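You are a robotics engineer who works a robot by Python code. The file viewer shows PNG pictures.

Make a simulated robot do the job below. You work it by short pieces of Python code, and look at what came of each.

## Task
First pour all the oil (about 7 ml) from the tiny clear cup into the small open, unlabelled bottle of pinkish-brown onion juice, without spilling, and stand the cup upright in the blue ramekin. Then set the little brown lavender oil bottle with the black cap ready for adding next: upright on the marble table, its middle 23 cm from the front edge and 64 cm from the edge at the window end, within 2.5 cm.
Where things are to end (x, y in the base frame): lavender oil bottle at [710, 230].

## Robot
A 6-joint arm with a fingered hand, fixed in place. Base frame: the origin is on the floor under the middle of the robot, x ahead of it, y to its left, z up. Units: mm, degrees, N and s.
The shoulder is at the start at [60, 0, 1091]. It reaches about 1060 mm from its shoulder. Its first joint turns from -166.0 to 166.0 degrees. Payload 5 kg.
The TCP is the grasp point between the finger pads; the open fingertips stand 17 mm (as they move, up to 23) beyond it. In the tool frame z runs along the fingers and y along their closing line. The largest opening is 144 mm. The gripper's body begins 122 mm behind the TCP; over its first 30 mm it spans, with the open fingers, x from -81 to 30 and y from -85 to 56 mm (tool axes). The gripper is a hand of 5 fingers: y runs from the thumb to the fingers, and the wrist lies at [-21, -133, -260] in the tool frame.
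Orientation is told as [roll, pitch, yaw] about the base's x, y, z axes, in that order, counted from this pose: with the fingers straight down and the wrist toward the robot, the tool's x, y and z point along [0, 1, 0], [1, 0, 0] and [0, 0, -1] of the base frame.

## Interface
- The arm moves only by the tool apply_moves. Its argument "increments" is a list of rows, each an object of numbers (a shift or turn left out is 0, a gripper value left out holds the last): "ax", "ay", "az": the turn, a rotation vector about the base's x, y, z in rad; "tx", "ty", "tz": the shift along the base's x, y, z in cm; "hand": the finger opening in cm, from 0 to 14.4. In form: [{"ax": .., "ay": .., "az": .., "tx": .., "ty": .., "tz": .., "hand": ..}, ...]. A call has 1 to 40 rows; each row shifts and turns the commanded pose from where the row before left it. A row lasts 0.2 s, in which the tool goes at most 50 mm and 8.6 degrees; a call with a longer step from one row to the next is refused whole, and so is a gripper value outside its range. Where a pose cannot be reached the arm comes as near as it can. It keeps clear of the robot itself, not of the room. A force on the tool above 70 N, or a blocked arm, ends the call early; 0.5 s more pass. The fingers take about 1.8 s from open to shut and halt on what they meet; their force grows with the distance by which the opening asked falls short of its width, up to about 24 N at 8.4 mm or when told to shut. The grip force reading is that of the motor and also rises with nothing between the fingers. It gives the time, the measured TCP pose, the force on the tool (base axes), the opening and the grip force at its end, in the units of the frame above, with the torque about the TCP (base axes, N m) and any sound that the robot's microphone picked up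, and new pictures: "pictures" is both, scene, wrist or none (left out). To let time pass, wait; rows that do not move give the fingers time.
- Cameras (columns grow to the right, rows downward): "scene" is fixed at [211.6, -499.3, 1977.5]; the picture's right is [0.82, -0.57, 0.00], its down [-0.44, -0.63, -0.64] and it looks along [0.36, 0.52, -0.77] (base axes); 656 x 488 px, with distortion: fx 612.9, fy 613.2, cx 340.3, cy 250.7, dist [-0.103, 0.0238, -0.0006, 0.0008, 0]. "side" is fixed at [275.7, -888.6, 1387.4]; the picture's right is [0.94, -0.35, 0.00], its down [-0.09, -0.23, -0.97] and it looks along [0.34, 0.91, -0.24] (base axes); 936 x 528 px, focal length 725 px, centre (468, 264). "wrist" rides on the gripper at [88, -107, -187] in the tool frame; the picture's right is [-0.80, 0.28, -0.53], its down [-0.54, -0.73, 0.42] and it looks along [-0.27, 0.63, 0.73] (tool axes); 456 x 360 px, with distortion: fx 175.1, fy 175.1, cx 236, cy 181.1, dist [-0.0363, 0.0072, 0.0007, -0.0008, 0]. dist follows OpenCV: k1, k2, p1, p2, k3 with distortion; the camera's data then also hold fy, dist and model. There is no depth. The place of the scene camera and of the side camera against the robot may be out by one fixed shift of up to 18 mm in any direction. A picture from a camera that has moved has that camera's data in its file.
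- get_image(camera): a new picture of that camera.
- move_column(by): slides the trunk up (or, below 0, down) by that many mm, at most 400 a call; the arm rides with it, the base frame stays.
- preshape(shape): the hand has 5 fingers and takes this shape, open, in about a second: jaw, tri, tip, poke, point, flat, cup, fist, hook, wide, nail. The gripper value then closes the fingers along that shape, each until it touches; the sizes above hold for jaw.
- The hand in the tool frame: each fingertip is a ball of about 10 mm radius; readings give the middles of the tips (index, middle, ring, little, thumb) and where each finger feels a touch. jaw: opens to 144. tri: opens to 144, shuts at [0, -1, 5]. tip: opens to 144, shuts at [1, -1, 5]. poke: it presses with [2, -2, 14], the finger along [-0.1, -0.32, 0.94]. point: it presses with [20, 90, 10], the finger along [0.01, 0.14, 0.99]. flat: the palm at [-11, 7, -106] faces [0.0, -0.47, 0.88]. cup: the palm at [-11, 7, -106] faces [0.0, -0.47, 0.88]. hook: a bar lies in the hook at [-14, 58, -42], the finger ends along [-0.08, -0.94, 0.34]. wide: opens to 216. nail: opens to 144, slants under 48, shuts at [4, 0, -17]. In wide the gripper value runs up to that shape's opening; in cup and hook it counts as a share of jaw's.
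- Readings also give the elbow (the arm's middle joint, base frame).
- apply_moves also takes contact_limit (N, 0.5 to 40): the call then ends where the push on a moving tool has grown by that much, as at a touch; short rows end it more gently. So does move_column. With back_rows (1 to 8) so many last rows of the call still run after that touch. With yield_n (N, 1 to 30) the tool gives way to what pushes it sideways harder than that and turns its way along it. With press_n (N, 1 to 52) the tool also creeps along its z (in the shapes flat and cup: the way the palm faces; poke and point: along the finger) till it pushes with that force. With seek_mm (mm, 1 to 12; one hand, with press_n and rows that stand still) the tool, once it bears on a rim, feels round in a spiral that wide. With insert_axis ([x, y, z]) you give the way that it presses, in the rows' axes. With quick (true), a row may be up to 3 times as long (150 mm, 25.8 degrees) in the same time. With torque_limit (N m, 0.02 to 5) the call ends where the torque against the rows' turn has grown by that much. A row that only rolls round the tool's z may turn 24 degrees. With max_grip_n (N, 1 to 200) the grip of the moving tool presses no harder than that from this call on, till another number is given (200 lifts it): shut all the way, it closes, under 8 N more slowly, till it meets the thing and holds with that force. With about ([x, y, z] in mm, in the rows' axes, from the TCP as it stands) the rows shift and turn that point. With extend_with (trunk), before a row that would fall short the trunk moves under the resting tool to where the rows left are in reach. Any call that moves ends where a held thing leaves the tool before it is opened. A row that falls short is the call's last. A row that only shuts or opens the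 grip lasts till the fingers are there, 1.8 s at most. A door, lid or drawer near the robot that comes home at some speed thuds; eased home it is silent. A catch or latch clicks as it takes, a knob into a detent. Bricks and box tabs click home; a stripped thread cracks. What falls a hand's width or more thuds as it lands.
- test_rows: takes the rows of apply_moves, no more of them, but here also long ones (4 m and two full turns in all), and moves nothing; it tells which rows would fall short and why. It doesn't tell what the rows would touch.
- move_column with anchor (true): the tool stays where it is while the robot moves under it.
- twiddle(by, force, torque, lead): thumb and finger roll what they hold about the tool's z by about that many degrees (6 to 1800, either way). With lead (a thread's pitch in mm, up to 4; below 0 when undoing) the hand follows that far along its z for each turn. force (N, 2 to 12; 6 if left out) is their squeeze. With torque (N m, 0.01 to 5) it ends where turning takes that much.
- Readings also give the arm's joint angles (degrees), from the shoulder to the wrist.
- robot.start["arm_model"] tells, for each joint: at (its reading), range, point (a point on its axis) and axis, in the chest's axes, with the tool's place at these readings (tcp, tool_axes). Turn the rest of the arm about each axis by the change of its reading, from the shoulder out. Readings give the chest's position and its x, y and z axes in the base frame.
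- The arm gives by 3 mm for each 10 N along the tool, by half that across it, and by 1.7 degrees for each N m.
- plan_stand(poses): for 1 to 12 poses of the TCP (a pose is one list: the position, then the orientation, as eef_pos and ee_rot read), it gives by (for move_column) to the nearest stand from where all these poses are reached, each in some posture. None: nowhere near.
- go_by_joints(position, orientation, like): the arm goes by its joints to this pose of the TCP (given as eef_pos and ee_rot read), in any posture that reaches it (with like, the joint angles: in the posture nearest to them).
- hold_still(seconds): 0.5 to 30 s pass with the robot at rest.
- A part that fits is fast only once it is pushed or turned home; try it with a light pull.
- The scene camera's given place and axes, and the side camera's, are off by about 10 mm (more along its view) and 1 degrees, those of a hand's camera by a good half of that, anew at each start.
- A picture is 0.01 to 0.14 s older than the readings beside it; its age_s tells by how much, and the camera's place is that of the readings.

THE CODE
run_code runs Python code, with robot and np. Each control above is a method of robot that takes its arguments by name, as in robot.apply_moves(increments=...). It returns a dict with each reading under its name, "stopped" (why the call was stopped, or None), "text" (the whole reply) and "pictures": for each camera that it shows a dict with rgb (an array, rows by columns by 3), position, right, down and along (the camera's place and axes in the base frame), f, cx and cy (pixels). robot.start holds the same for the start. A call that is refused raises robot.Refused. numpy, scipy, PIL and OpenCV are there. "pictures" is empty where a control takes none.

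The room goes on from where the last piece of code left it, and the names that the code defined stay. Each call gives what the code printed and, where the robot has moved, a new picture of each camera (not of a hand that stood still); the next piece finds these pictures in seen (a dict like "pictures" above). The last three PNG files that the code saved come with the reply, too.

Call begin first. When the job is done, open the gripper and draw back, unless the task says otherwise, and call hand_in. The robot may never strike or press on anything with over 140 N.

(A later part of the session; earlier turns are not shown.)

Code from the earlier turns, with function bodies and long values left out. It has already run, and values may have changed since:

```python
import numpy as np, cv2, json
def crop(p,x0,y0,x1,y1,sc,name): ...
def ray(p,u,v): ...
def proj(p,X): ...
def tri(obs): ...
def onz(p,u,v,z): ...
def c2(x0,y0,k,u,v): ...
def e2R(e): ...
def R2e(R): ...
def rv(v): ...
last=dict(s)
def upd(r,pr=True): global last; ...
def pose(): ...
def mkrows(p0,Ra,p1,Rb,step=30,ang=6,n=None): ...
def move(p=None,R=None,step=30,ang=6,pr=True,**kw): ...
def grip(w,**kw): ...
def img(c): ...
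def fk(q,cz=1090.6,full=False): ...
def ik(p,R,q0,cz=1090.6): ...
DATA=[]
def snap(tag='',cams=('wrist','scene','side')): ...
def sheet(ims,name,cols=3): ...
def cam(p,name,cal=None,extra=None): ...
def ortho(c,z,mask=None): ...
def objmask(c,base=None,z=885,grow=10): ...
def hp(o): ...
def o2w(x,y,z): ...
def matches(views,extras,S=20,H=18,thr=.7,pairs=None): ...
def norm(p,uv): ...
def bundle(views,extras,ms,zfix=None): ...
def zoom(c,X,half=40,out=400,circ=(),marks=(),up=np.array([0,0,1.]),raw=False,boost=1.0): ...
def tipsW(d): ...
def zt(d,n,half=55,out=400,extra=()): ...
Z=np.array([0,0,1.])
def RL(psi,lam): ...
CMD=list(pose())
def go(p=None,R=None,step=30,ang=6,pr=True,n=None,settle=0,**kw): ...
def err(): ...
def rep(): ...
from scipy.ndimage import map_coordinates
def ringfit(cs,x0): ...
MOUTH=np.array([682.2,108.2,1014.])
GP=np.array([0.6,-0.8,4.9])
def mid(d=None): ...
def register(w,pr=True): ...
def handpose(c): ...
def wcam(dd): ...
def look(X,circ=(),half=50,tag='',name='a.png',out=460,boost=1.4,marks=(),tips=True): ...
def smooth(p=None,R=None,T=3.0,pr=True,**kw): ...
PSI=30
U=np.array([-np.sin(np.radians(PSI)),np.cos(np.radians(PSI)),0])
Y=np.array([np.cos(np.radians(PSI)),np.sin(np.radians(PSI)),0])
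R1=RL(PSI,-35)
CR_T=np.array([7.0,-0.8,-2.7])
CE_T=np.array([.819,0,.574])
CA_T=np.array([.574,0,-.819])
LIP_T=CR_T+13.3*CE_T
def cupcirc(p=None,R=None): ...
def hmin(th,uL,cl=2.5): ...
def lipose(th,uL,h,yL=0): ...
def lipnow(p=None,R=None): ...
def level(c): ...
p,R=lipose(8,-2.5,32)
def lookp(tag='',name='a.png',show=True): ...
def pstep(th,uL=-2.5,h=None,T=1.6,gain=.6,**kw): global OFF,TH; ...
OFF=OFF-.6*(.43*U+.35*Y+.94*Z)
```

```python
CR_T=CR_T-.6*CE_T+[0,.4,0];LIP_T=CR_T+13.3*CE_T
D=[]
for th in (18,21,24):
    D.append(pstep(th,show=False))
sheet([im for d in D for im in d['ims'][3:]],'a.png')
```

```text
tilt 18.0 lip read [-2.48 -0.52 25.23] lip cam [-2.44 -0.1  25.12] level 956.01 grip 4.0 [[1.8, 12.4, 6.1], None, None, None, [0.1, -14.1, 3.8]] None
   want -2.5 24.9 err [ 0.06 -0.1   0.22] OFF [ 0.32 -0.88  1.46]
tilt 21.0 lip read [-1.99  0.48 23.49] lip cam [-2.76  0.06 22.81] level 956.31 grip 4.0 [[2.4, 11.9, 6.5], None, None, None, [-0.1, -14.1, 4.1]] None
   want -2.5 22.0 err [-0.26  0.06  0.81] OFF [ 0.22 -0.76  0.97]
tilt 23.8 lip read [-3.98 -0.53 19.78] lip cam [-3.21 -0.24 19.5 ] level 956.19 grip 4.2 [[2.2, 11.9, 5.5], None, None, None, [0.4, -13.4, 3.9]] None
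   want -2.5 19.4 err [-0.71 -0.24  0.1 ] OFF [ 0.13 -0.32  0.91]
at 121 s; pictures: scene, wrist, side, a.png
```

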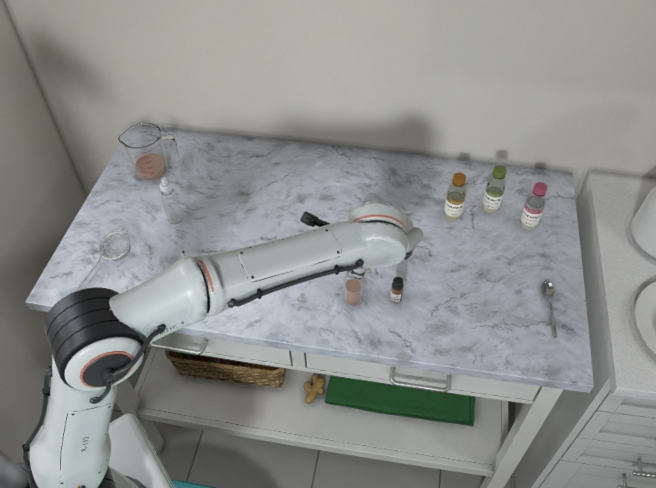

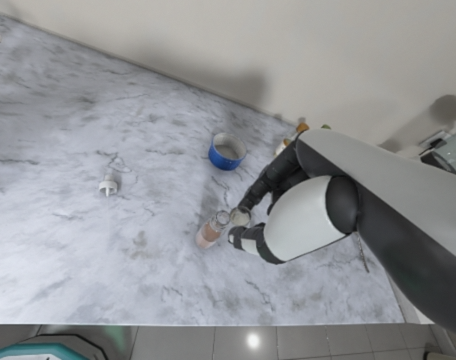

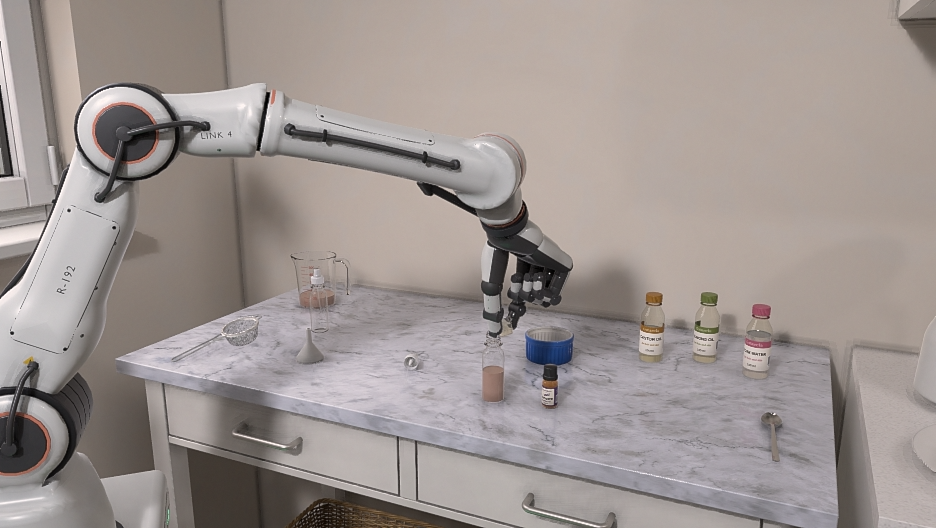

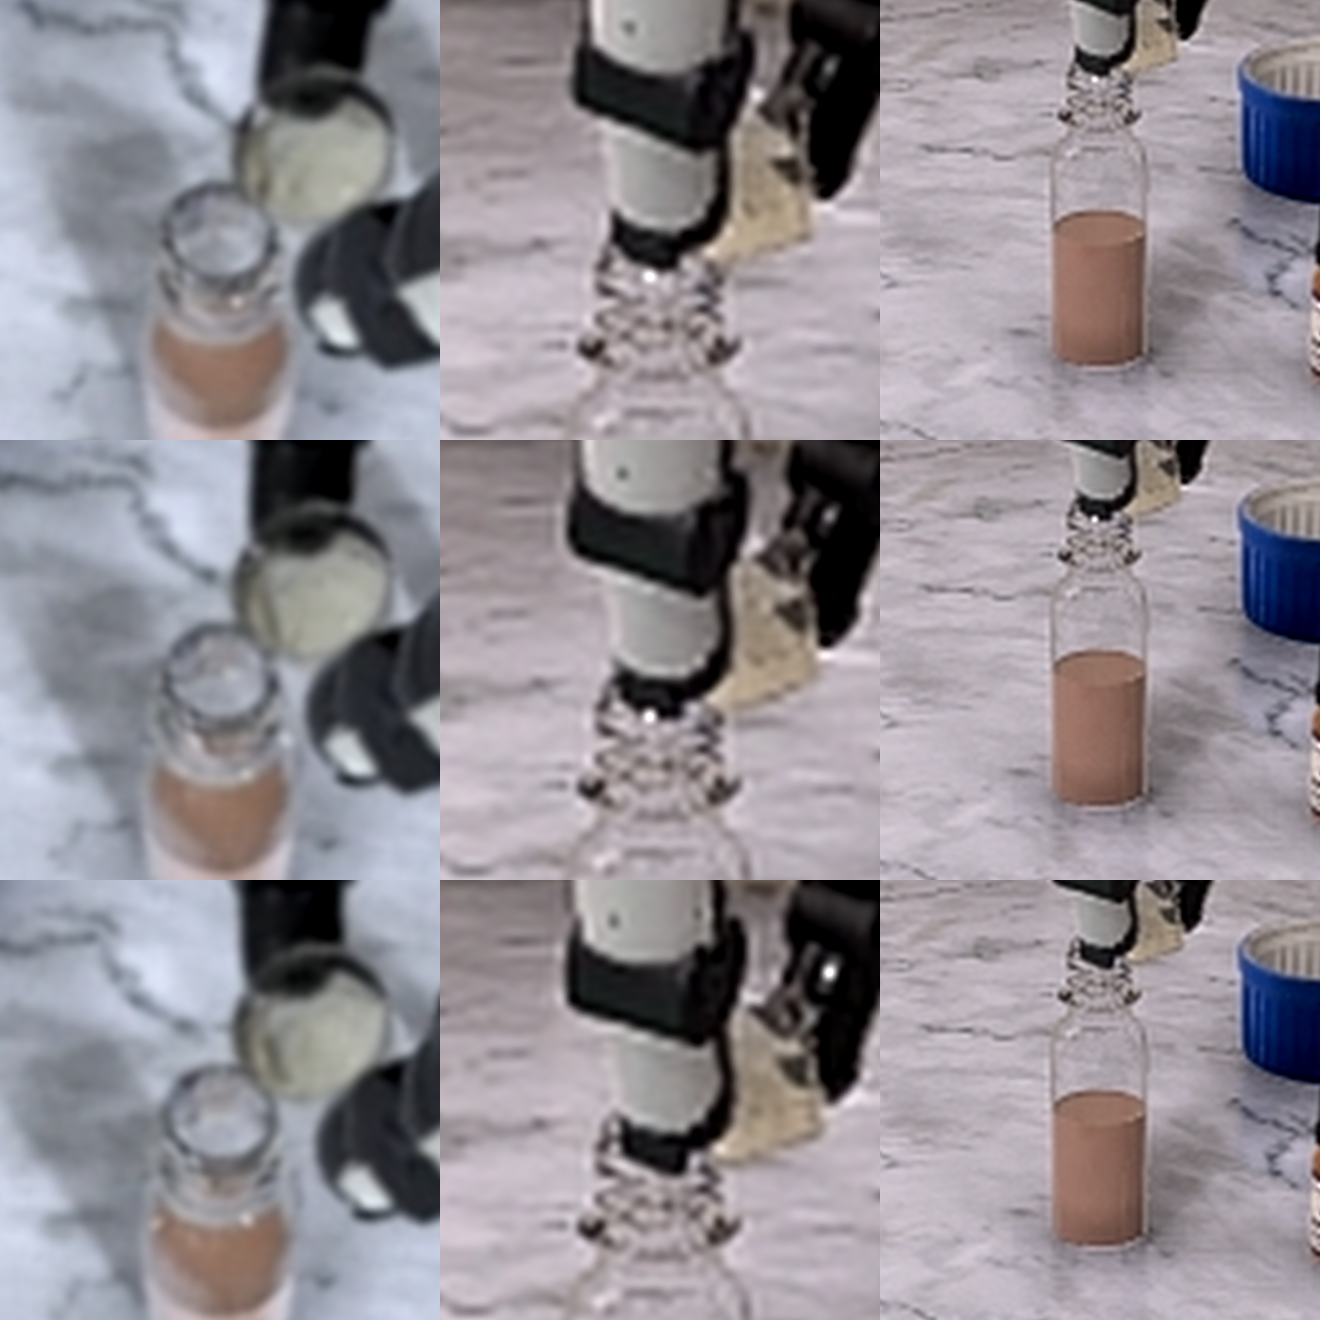

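```python
D=[]
for th in (27,30):
    D.append(pstep(th,uL=-2.2,show=False))
sheet([im for d in D for im in d['ims'][3:]],'a.png')
```

```text
tilt 26.9 lip read [-2.26  0.75 17.51] lip cam [-2.62  0.23 17.18] level 955.86 grip 4.2 [[1.6, 12.7, 6.7], None, None, None, [0.5, -14.2, 4.0]] None
   want -2.2 17.9 err [-0.42  0.23 -0.72] OFF [-0.12 -0.17  1.34]
tilt 30.0 lip read [-1.   -0.03 16.17] lip cam [-1.61  0.63 16.75] level 955.51 grip 4.1 [[1.8, 12.4, 5.9], None, None, None, [-0.1, -14.0, 4.2]] None
   want -2.2 16.1 err [0.59 0.63 0.65] OFF [-0.27 -0.67  0.95]
at 128 s; pictures: scene, wrist, side, a.png
```

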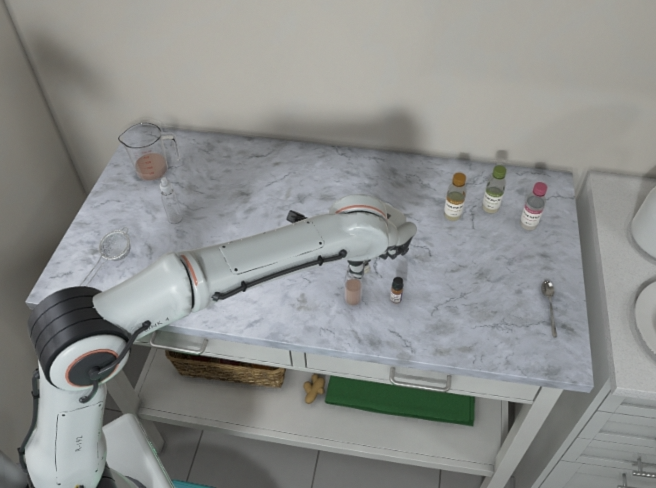

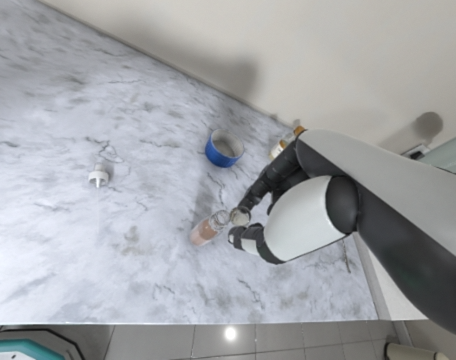

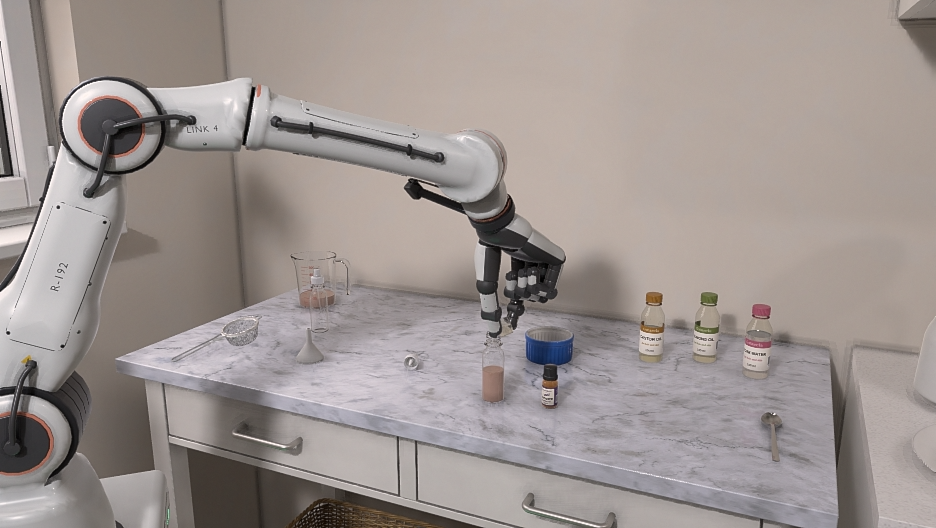

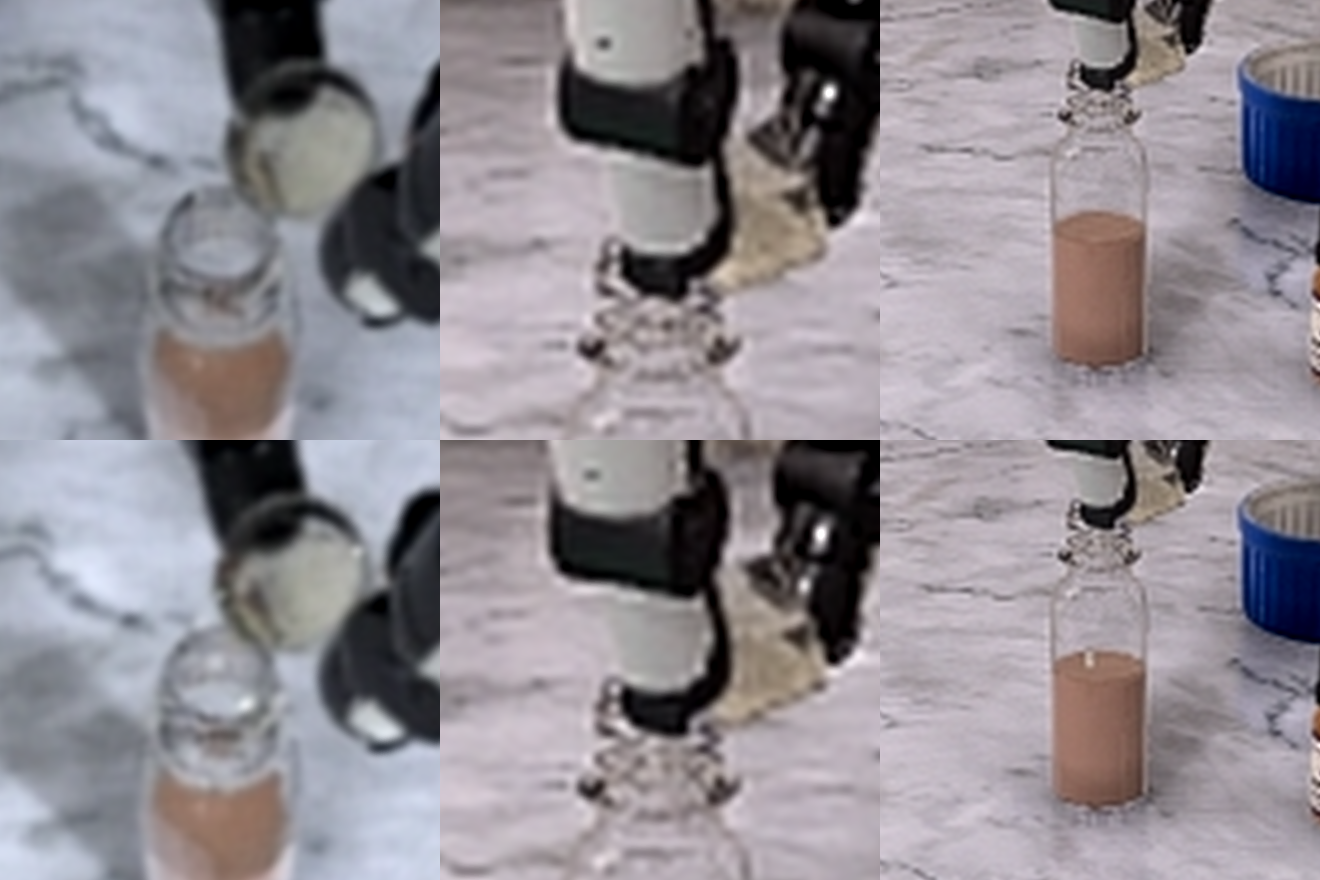

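```python
dd=[x for x in DATA if x['tag'] in('th12','th24','th27','th30')]
sheet([zoom(cam(x['side'],'side'),np.r_[MOUTH[:2],905],35,340,boost=1.6) for x in dd]+[zoom(x['reg'],np.r_[MOUTH[:2],900],50,340,boost=1.6) for x in dd]+[zoom(cam(x['scene'],'scene'),np.r_[MOUTH[:2],905],50,340,boost=1.6) for x in dd],'a.png',4)
print(list(seen.keys()))
sheet([zoom(cam(seen['side'],'side'),MOUTH-[0,0,60],80,600,boost=1.3),zoom(cam(dd[-1]['side'],'side'),MOUTH-[0,0,60],80,600,boost=1.3)],'b.png',2)
```

```text
['scene', 'wrist', 'side']
at 128 s; pictures: a.png, b.png
```

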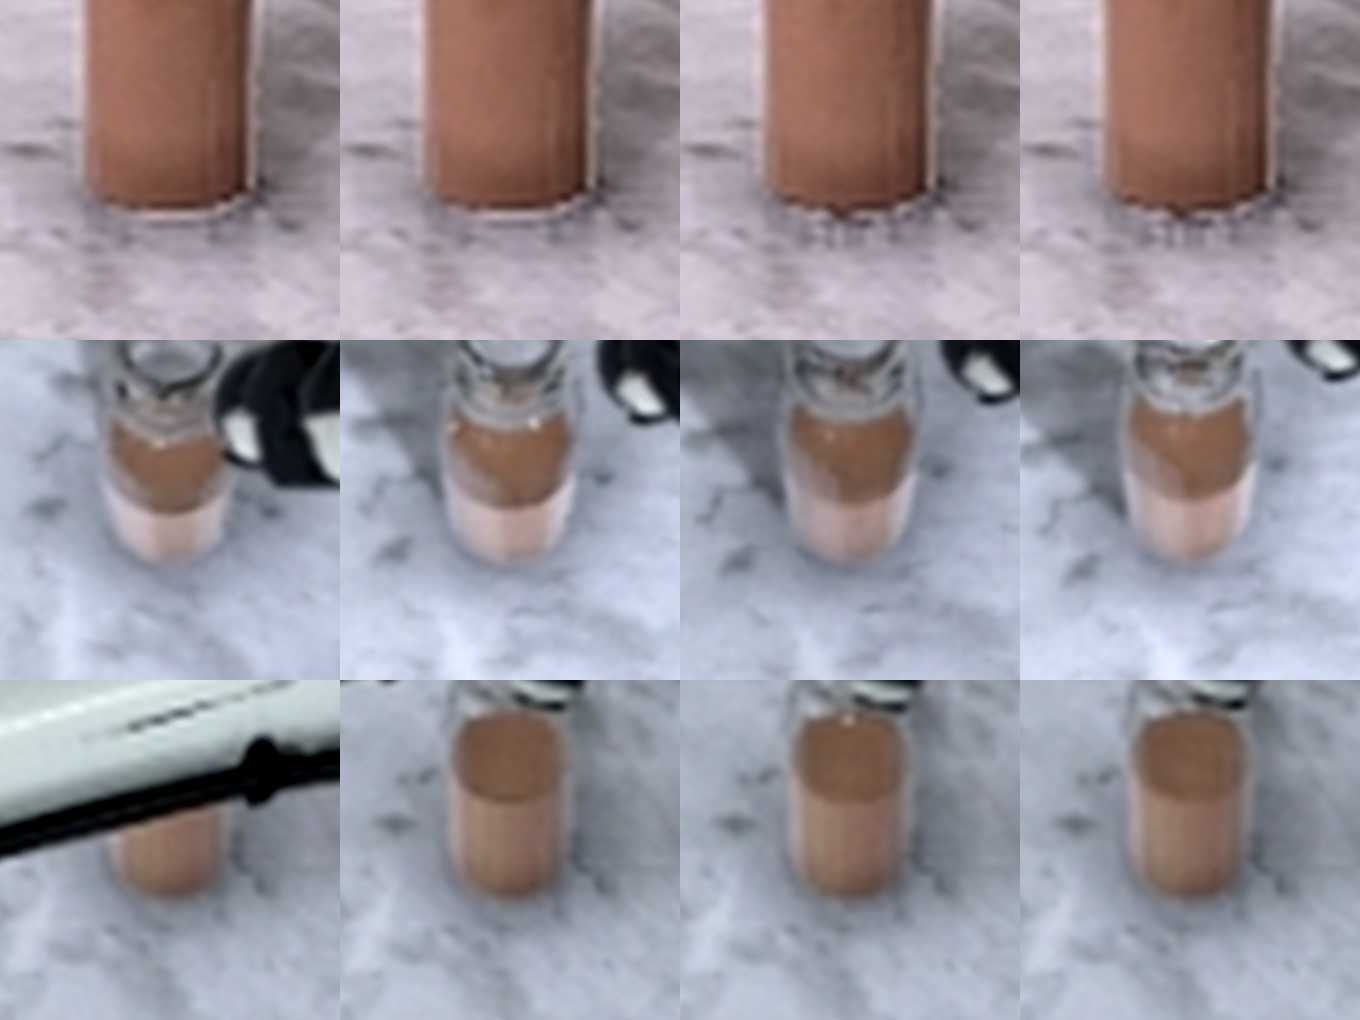

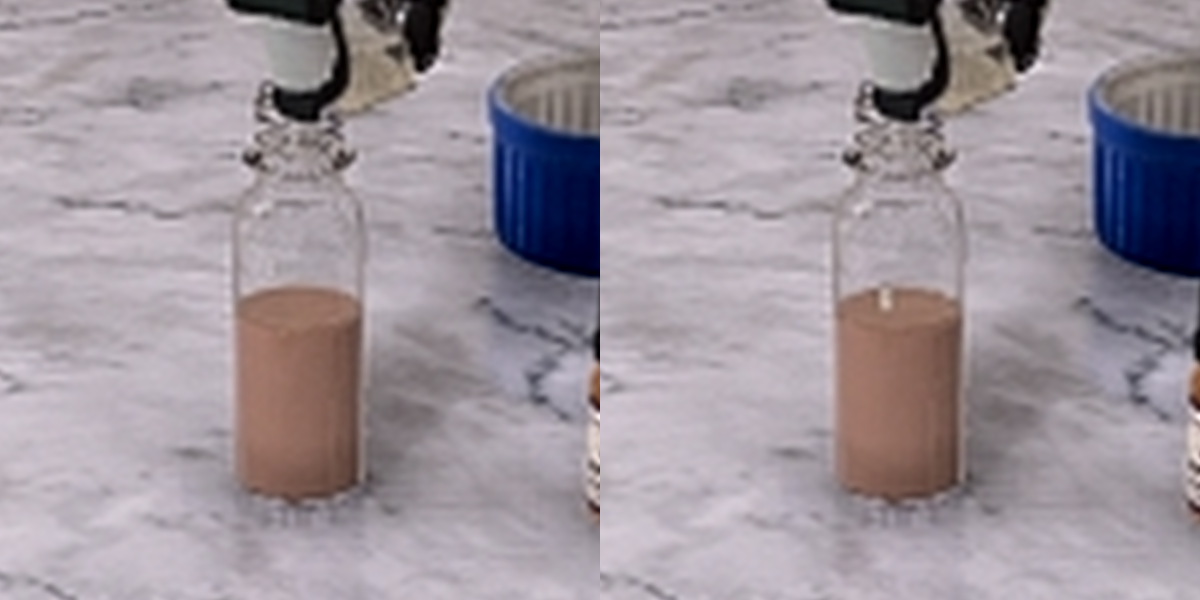

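```python
def pstep(th,uL=-2.5,h=None,T=1.6,gain=.5,**kw):
    global OFF,TH
    if h is None:h=hmin(th,uL)
    p,R=lipose(th,uL,h);r=smooth(p+OFF,R,T=T,pr=False);TH=th
    q=img('side')
    if r['stopped']:print('STOP',r['text'])
    d=lookp('th%g'%th,**kw);e=d['lip']-[uL,0,h];d['quick']=zoom(cam(q,'side'),MOUTH-[0,0,45],80,440,boost=1.3)
    OFF=OFF-gain*(e[0]*U+e[1]*Y+e[2]*Z);print('   want',uL,round(h,1),'err',e,'OFF',OFF);return d
D=[]
for th in (33,36,39):
    D.append(pstep(th,uL=-2.2,show=False))
sheet([im for d in D for im in (d['ims'][0],d['quick'],d['ims'][5])],'a.png')
```

```text
tilt 32.9 lip read [-2.17  0.04 14.78] lip cam [-2.59 -0.06 14.68] level 956.73 grip 4.4 [[2.1, 12.7, 6.1], None, None, None, [0.1, -15.0, 4.4]] None
   want -2.2 14.6 err [-0.39 -0.06  0.08] OFF [-0.34 -0.48  0.91]
tilt 36.0 lip read [-1.61  0.94 13.5 ] lip cam [-2.45  0.01 13.83] level 957.07 grip 3.9 [[1.5, 12.5, 5.8], None, None, None, [0.0, -13.9, 4.0]] None
   want -2.2 13.2 err [-0.25  0.01  0.63] OFF [-0.41 -0.38  0.6 ]
tilt 39.2 lip read [-2.93 -0.52 10.31] lip cam [-2.35 -0.52 11.63] level 958.33 grip 3.8 [[1.9, 12.5, 6.3], None, None, None, [0.2, -13.6, 3.7]] None
   want -2.2 12.1 err [-0.15 -0.52 -0.47] OFF [-0.22 -0.18  0.83]
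at 138 s; pictures: scene, wrist, side, a.png
```

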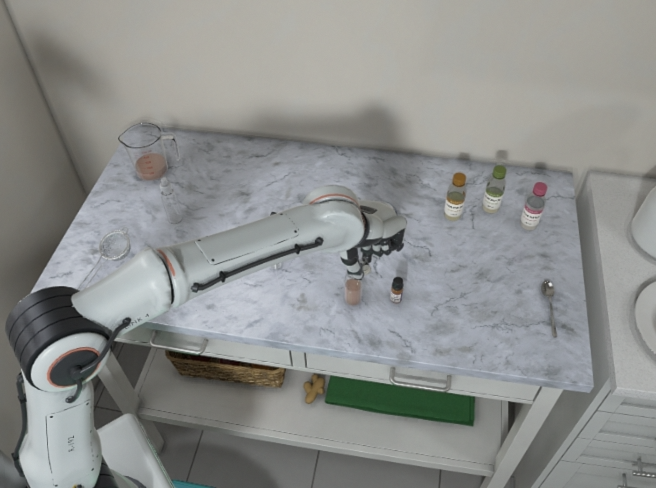

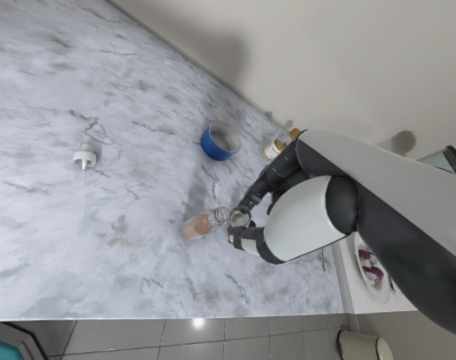

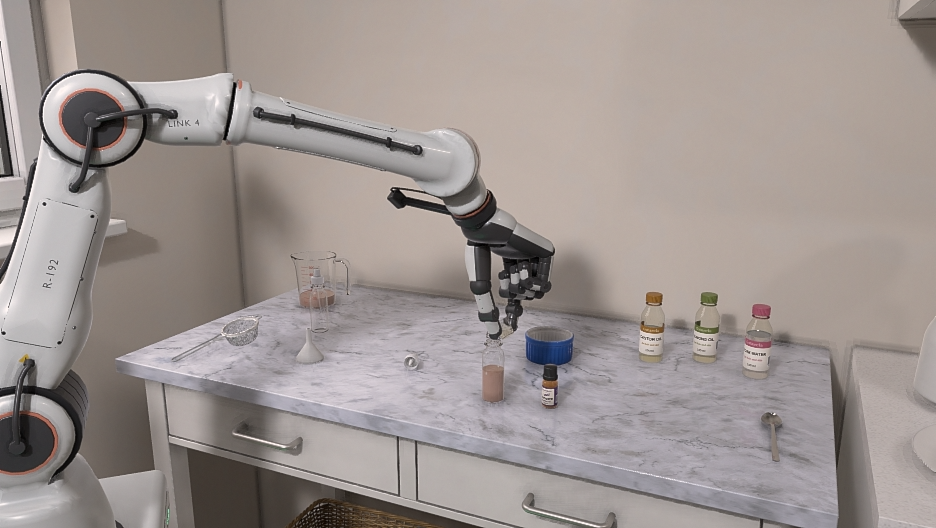

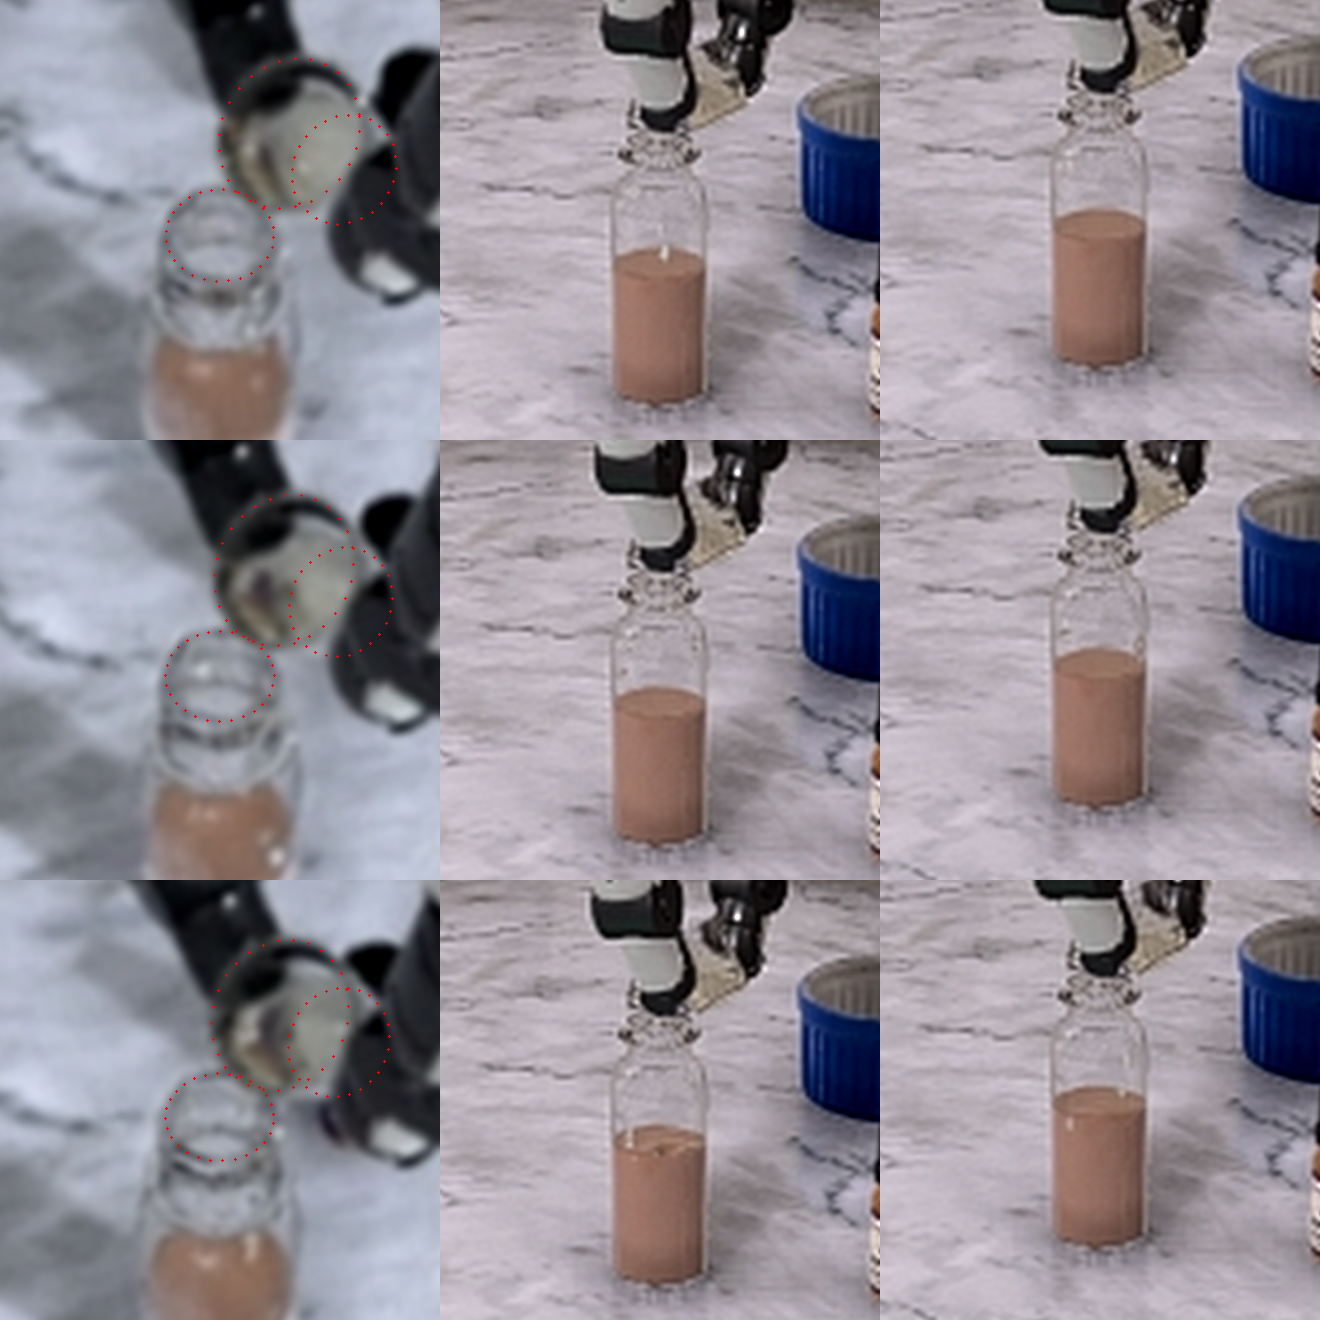

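```python
D=[]
for th in (42,45,48,51,54,57):
    D.append(pstep(th,uL=-2.0,show=False))
sheet([im for d in D[1::2] for im in (d['ims'][0],d['ims'][1],d['quick'])],'a.png')
```

```text
tilt 42.0 lip read [-0.49 -0.35  9.92] lip cam [-1.27 -0.08 11.08] level 958.79 grip 3.8 [[2.6, 11.7, 5.7], None, None, None, [0.5, -13.7, 4.6]] None
   want -2.0 11.2 err [ 0.73 -0.08 -0.12] OFF [-0.   -0.48  0.89]
tilt 44.8 lip read [-2.52  0.08 11.54] lip cam [-1.87  0.08 11.05] level 960.18 grip 3.7 [[2.0, 12.5, 5.9], None, None, None, [-0.1, -14.2, 3.2]] None
   want -2.0 10.2 err [0.13 0.08 0.85] OFF [-0.01 -0.56  0.47]
tilt 48.1 lip read [-0.93  0.36  7.01] lip cam [-1.73  0.41  8.21] level 960.65 grip 4.5 [[2.0, 12.3, 6.4], None, None, None, [-0.1, -14.1, 3.9]] None
   want -2.0 9.4 err [ 0.27  0.41 -1.19] OFF [-0.12 -0.77  1.06]
tilt 50.9 lip read [-1.48  0.17  7.54] lip cam [-2.06 -0.35  7.88] level 961.69 grip 4.5 [[2.2, 11.7, 6.2], None, None, None, [0.7, -13.6, 3.3]] None
   want -2.0 8.5 err [-0.06 -0.35 -0.62] OFF [ 0.02 -0.66  1.37]
tilt 54.0 lip read [-2.29 -0.89  9.32] lip cam [-2.38 -0.58  8.77] level 962.04 grip 4.0 [[1.3, 11.6, 6.0], None, None, None, [0.0, -14.3, 3.9]] None
   want -2.0 7.8 err [-0.38 -0.58  0.97] OFF [ 0.18 -0.35  0.89]
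tilt 57.1 lip read [-2.69  0.26  7.12] lip cam [-2.52  0.69  6.77] level 963.86 grip 3.8 [[2.0, 12.2, 5.7], None, None, None, [0.4, -13.3, 4.0]] None
   want -2.0 7.1 err [-0.52  0.69 -0.33] OFF [-0.25 -0.3   1.05]
at 159 s; pictures: scene, wrist, side, a.png
```

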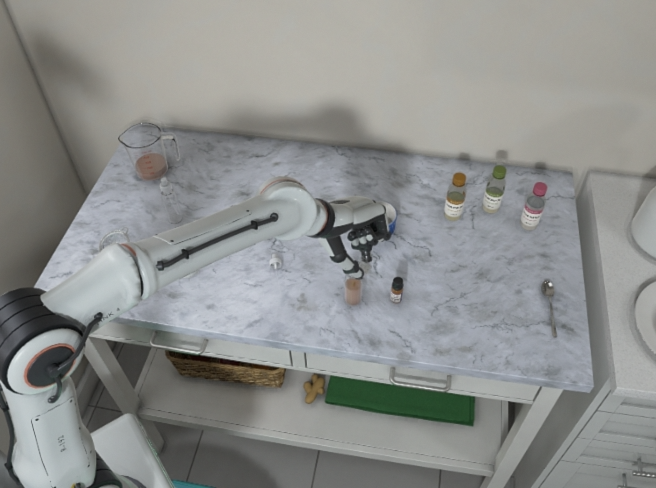

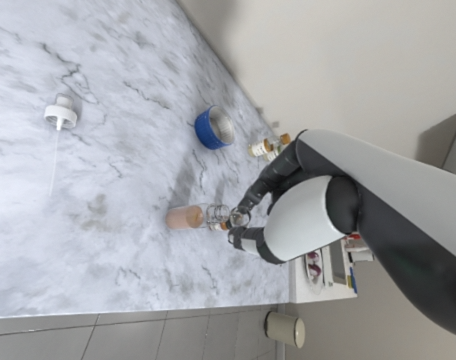

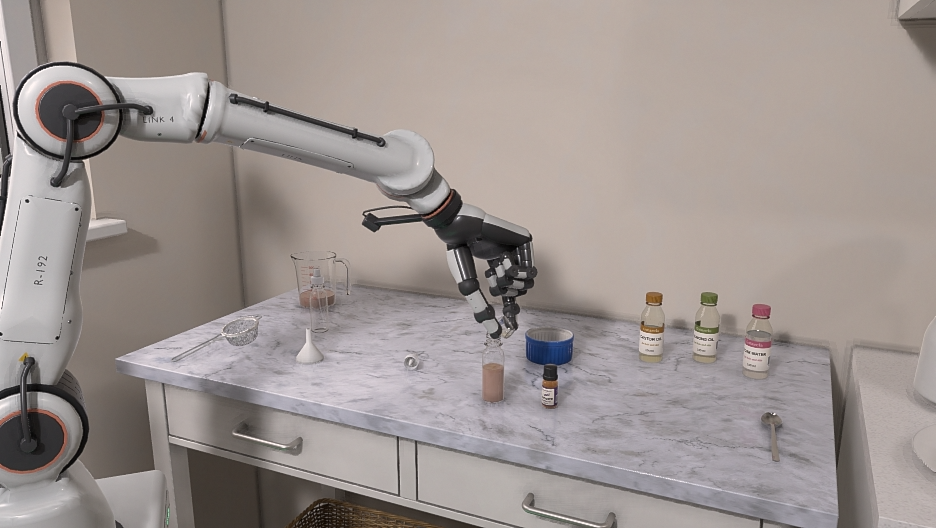

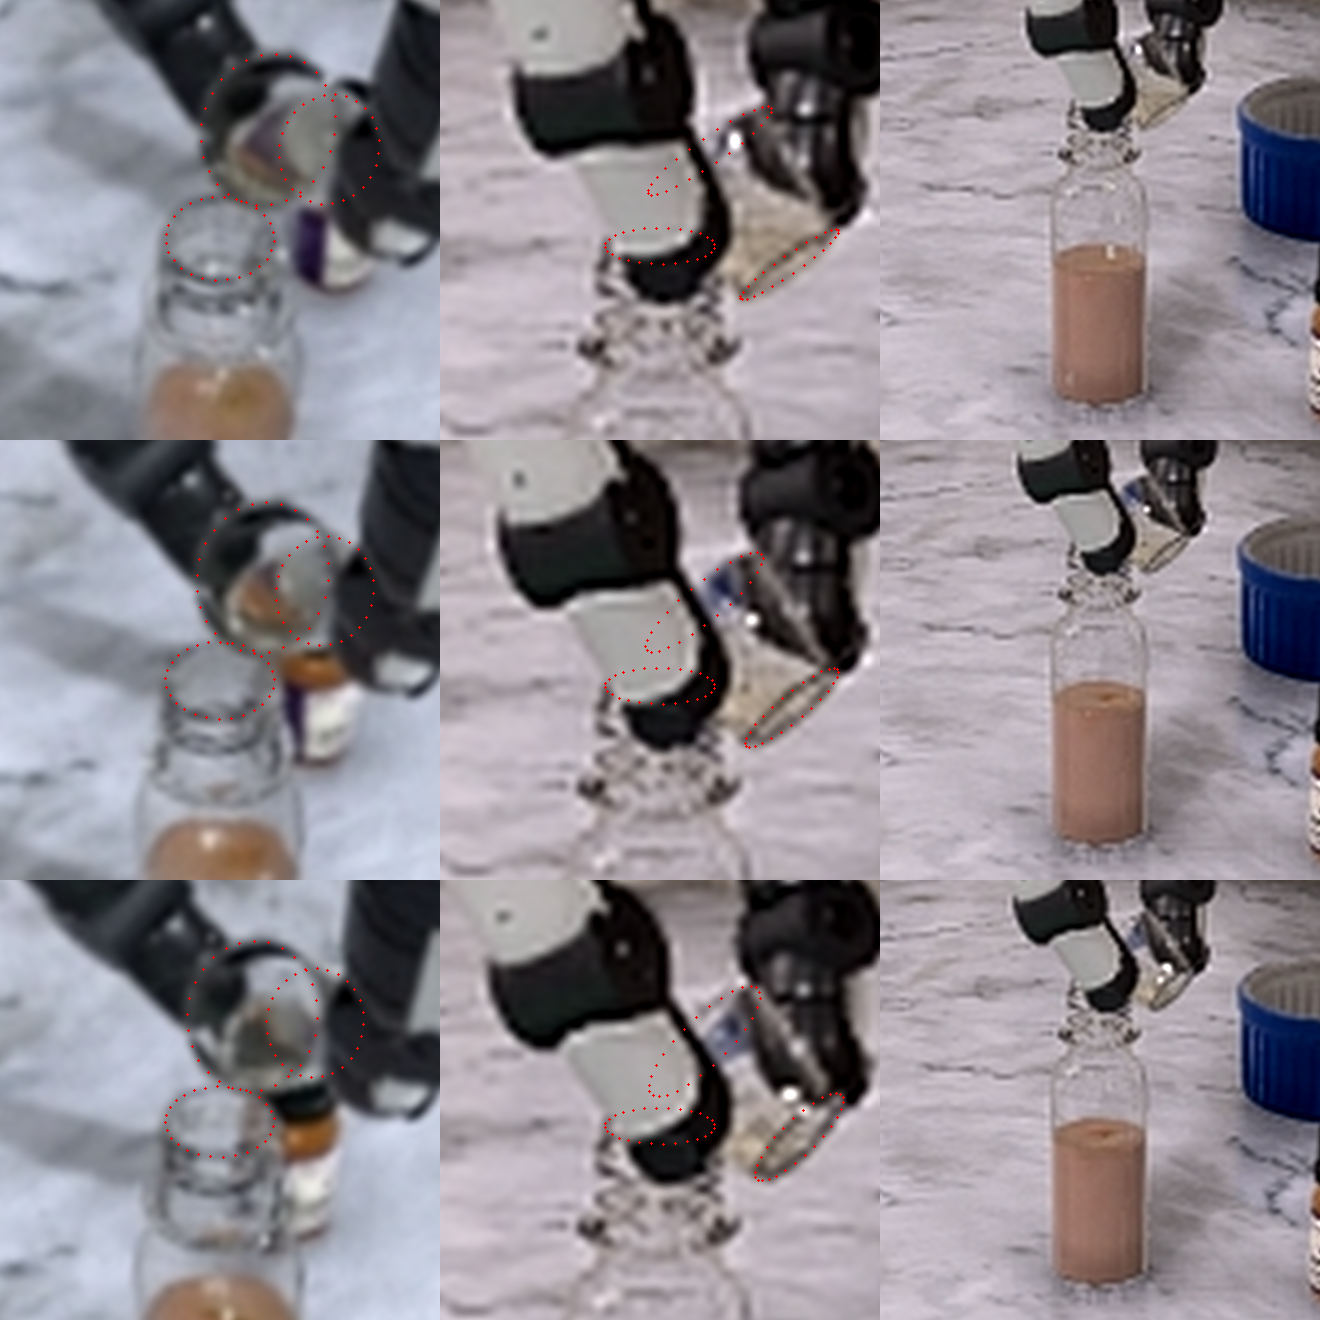

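```python
D=[]
for th in (60,64,68,73,79,85):
    D.append(pstep(th,uL=-1.2,h=max(hmin(th,-1.2)+.4,4.8),T=2,gain=.4,show=False))
    if np.abs(D[-1]['lip'][:2]-[-1.2,0]).max()>2.5: break
sheet([im for d in D[1::2] for im in (d['ims'][0],d['ims'][1],d['quick'])],'a.png')
```

```text
tilt 60.0 lip read [0.48 0.07 7.91] lip cam [-0.7   0.15  7.22] level 965.77 grip 3.9 [[2.5, 12.3, 6.2], None, None, None, [0.0, -14.2, 3.7]] None
   want -1.2 7.3 err [ 0.5   0.15 -0.08] OFF [-0.2  -0.5   1.08]
tilt 64.2 lip read [-1.49  0.7   7.8 ] lip cam [-1.64  0.43  6.76] level 966.62 grip 4.4 [[2.1, 11.9, 6.0], None, None, None, [0.4, -14.3, 3.6]] None
   want -1.2 6.4 err [-0.44  0.43  0.36] OFF [-0.44 -0.44  0.94]
tilt 68.1 lip read [-0.79 -0.56  4.77] lip cam [-0.97 -0.04  4.86] level 966.3 grip 4.3 [[1.4, 12.4, 6.8], None, None, None, [-0.5, -14.0, 4.1]] None
   want -1.2 5.6 err [ 0.23 -0.04 -0.74] OFF [-0.38 -0.51  1.24]
tilt 73.0 lip read [-0.63  0.86  4.99] lip cam [-0.69  0.61  4.79] level 965.91 grip 3.6 [[1.4, 11.5, 5.8], None, None, None, [0.0, -14.2, 4.0]] None
   want -1.2 4.8 err [ 0.51  0.61 -0.01] OFF [-0.49 -0.81  1.24]
tilt 79.4 lip read [-1.06 -0.22  5.26] lip cam [-2.07 -0.76  4.54] level 960.02 grip 4.5 [[1.8, 12.5, 6.5], None, None, None, [0.7, -13.9, 3.9]] None
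   want -1.2 4.8 err [-0.87 -0.76 -0.26] OFF [-0.4  -0.35  1.35]
tilt 85.3 lip read [-1.43 -0.15  4.81] lip cam [-1.99  0.05  3.94] level 959.51 grip 3.9 [[3.0, 12.1, 5.9], None, None, None, [0.4, -14.6, 4.4]] None
   want -1.2 4.8 err [-0.79  0.05 -0.86] OFF [-0.58 -0.09  1.69]
at 178 s; pictures: scene, wrist, side, a.png
```

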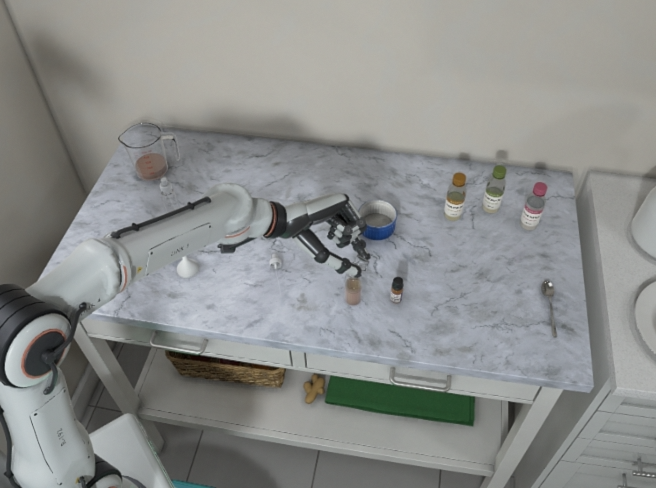

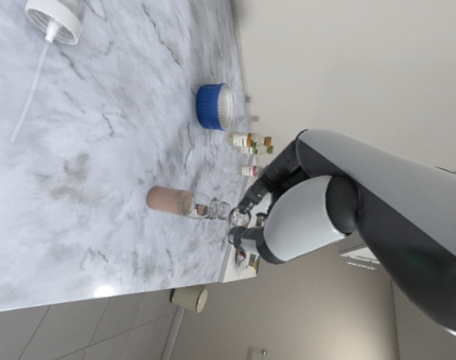

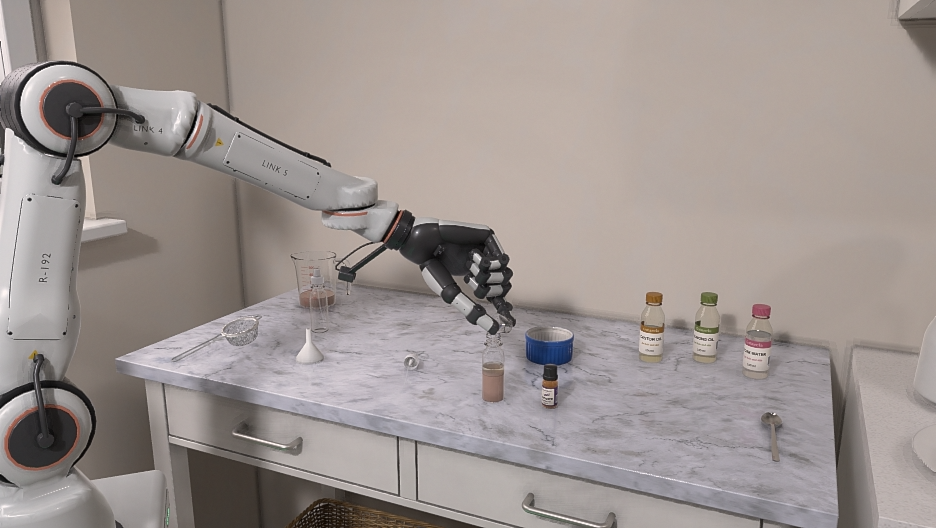

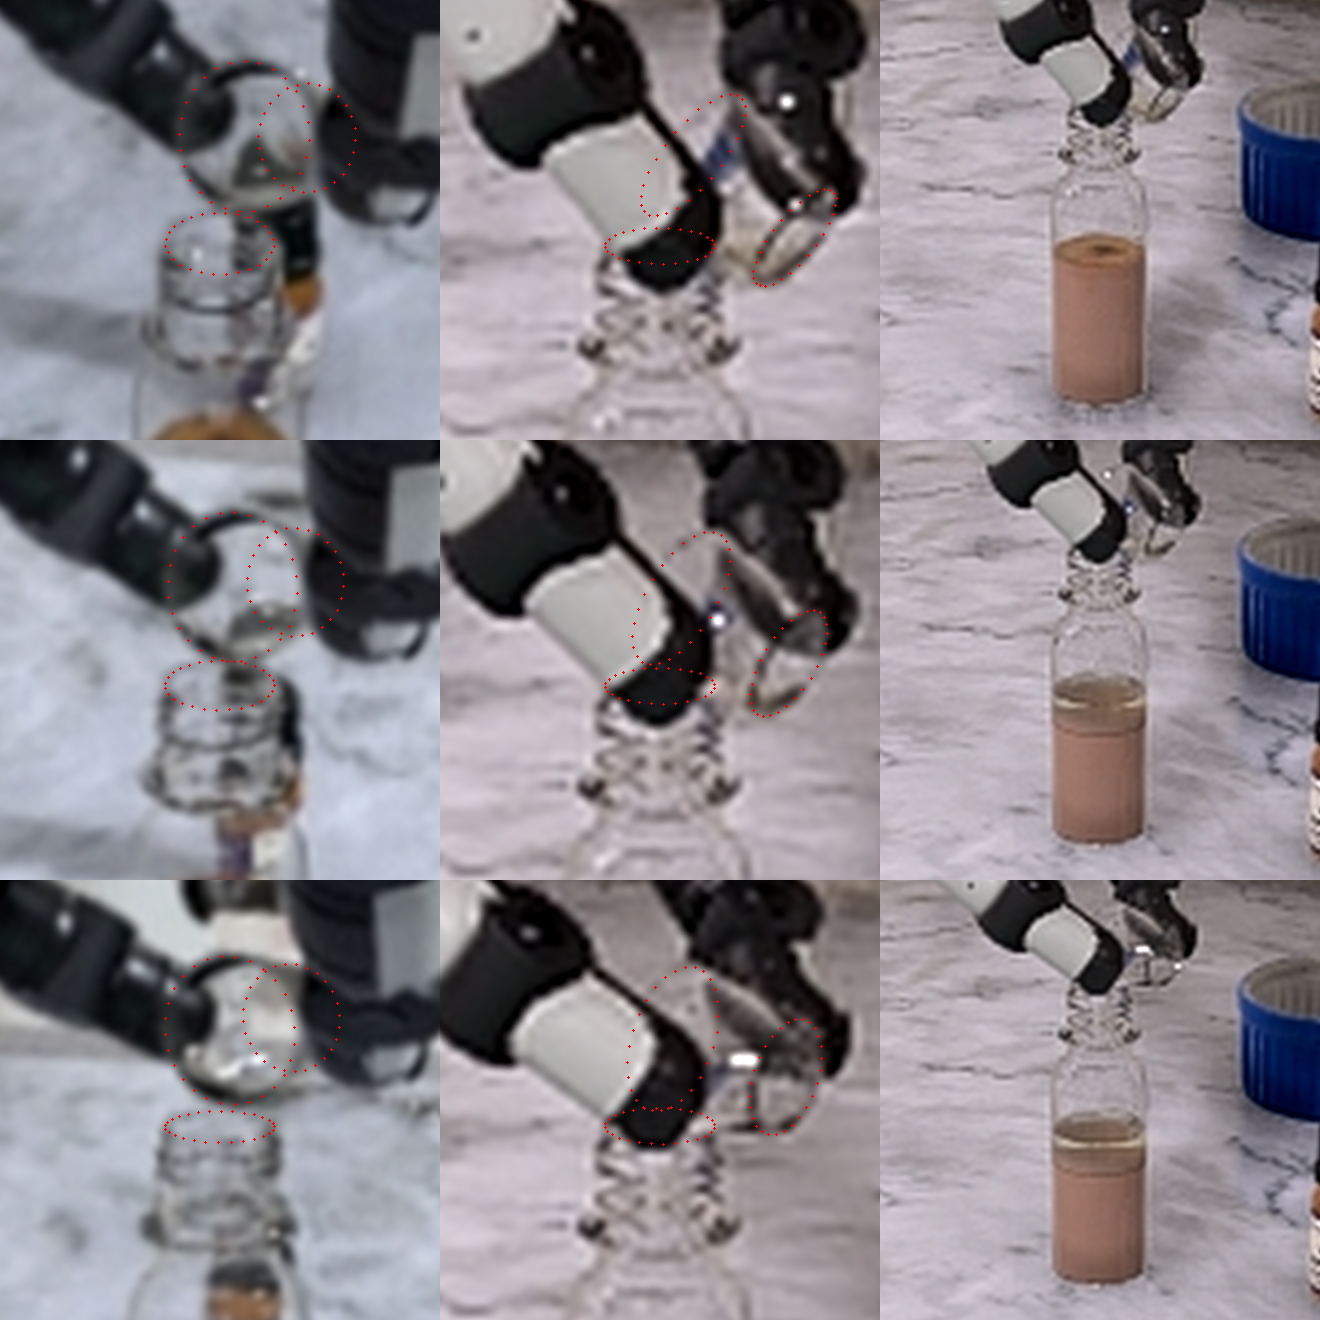

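```python
D=[]
for th in (92,99,106,112):
    D.append(pstep(th,uL=-0.8,h=5.2,T=2,gain=.3,show=False))
    if np.abs(D[-1]['lip'][:2]-[-.8,0]).max()>3: break
upd(robot.hold_still(seconds=15),False)
d=lookp('drained')
```

```text
tilt 92.3 lip read [-0.85  0.1   5.58] lip cam [-0.66  0.19  5.06] level 959.61 grip 3.9 [[2.2, 11.8, 5.7], None, None, None, [0.3, -13.7, 3.9]] None
   want -0.8 5.2 err [ 0.14  0.19 -0.14] OFF [-0.6  -0.15  1.73]
tilt 99.3 lip read [-1.47 -0.3   5.44] lip cam [-1.61 -0.04  5.35] level 959.59 grip 4.0 [[2.8, 12.5, 6.4], None, None, None, [1.2, -13.7, 4.0]] None
   want -0.8 5.2 err [-0.81 -0.04  0.15] OFF [-0.71  0.06  1.69]
tilt 106.1 lip read [0.45 0.63 3.65] lip cam [-0.04 -0.03  4.55] level 958.97 grip 3.7 [[2.8, 12.1, 6.6], None, None, None, [-0.3, -14.1, 3.6]] None
   want -0.8 5.2 err [ 0.76 -0.03 -0.65] OFF [-0.59 -0.13  1.88]
tilt 112.3 lip read [-1.08  0.25  3.71] lip cam [-1.62 -0.38  4.51] level 959.0 grip 4.2 [[1.5, 12.0, 6.7], None, None, None, [-0.9, -13.9, 3.3]] None
   want -0.8 5.2 err [-0.82 -0.38 -0.69] OFF [-0.62  0.14  2.09]
tilt 112.3 lip read [-1.08  0.25  3.71] lip cam [-1.66 -0.39  4.5 ] level 959.07 grip 3.9 [[2.0, 10.9, 6.5], None, None, None, [-0.2, -14.1, 3.7]] None
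at 207 s; pictures: scene, wrist, side, a.png
```

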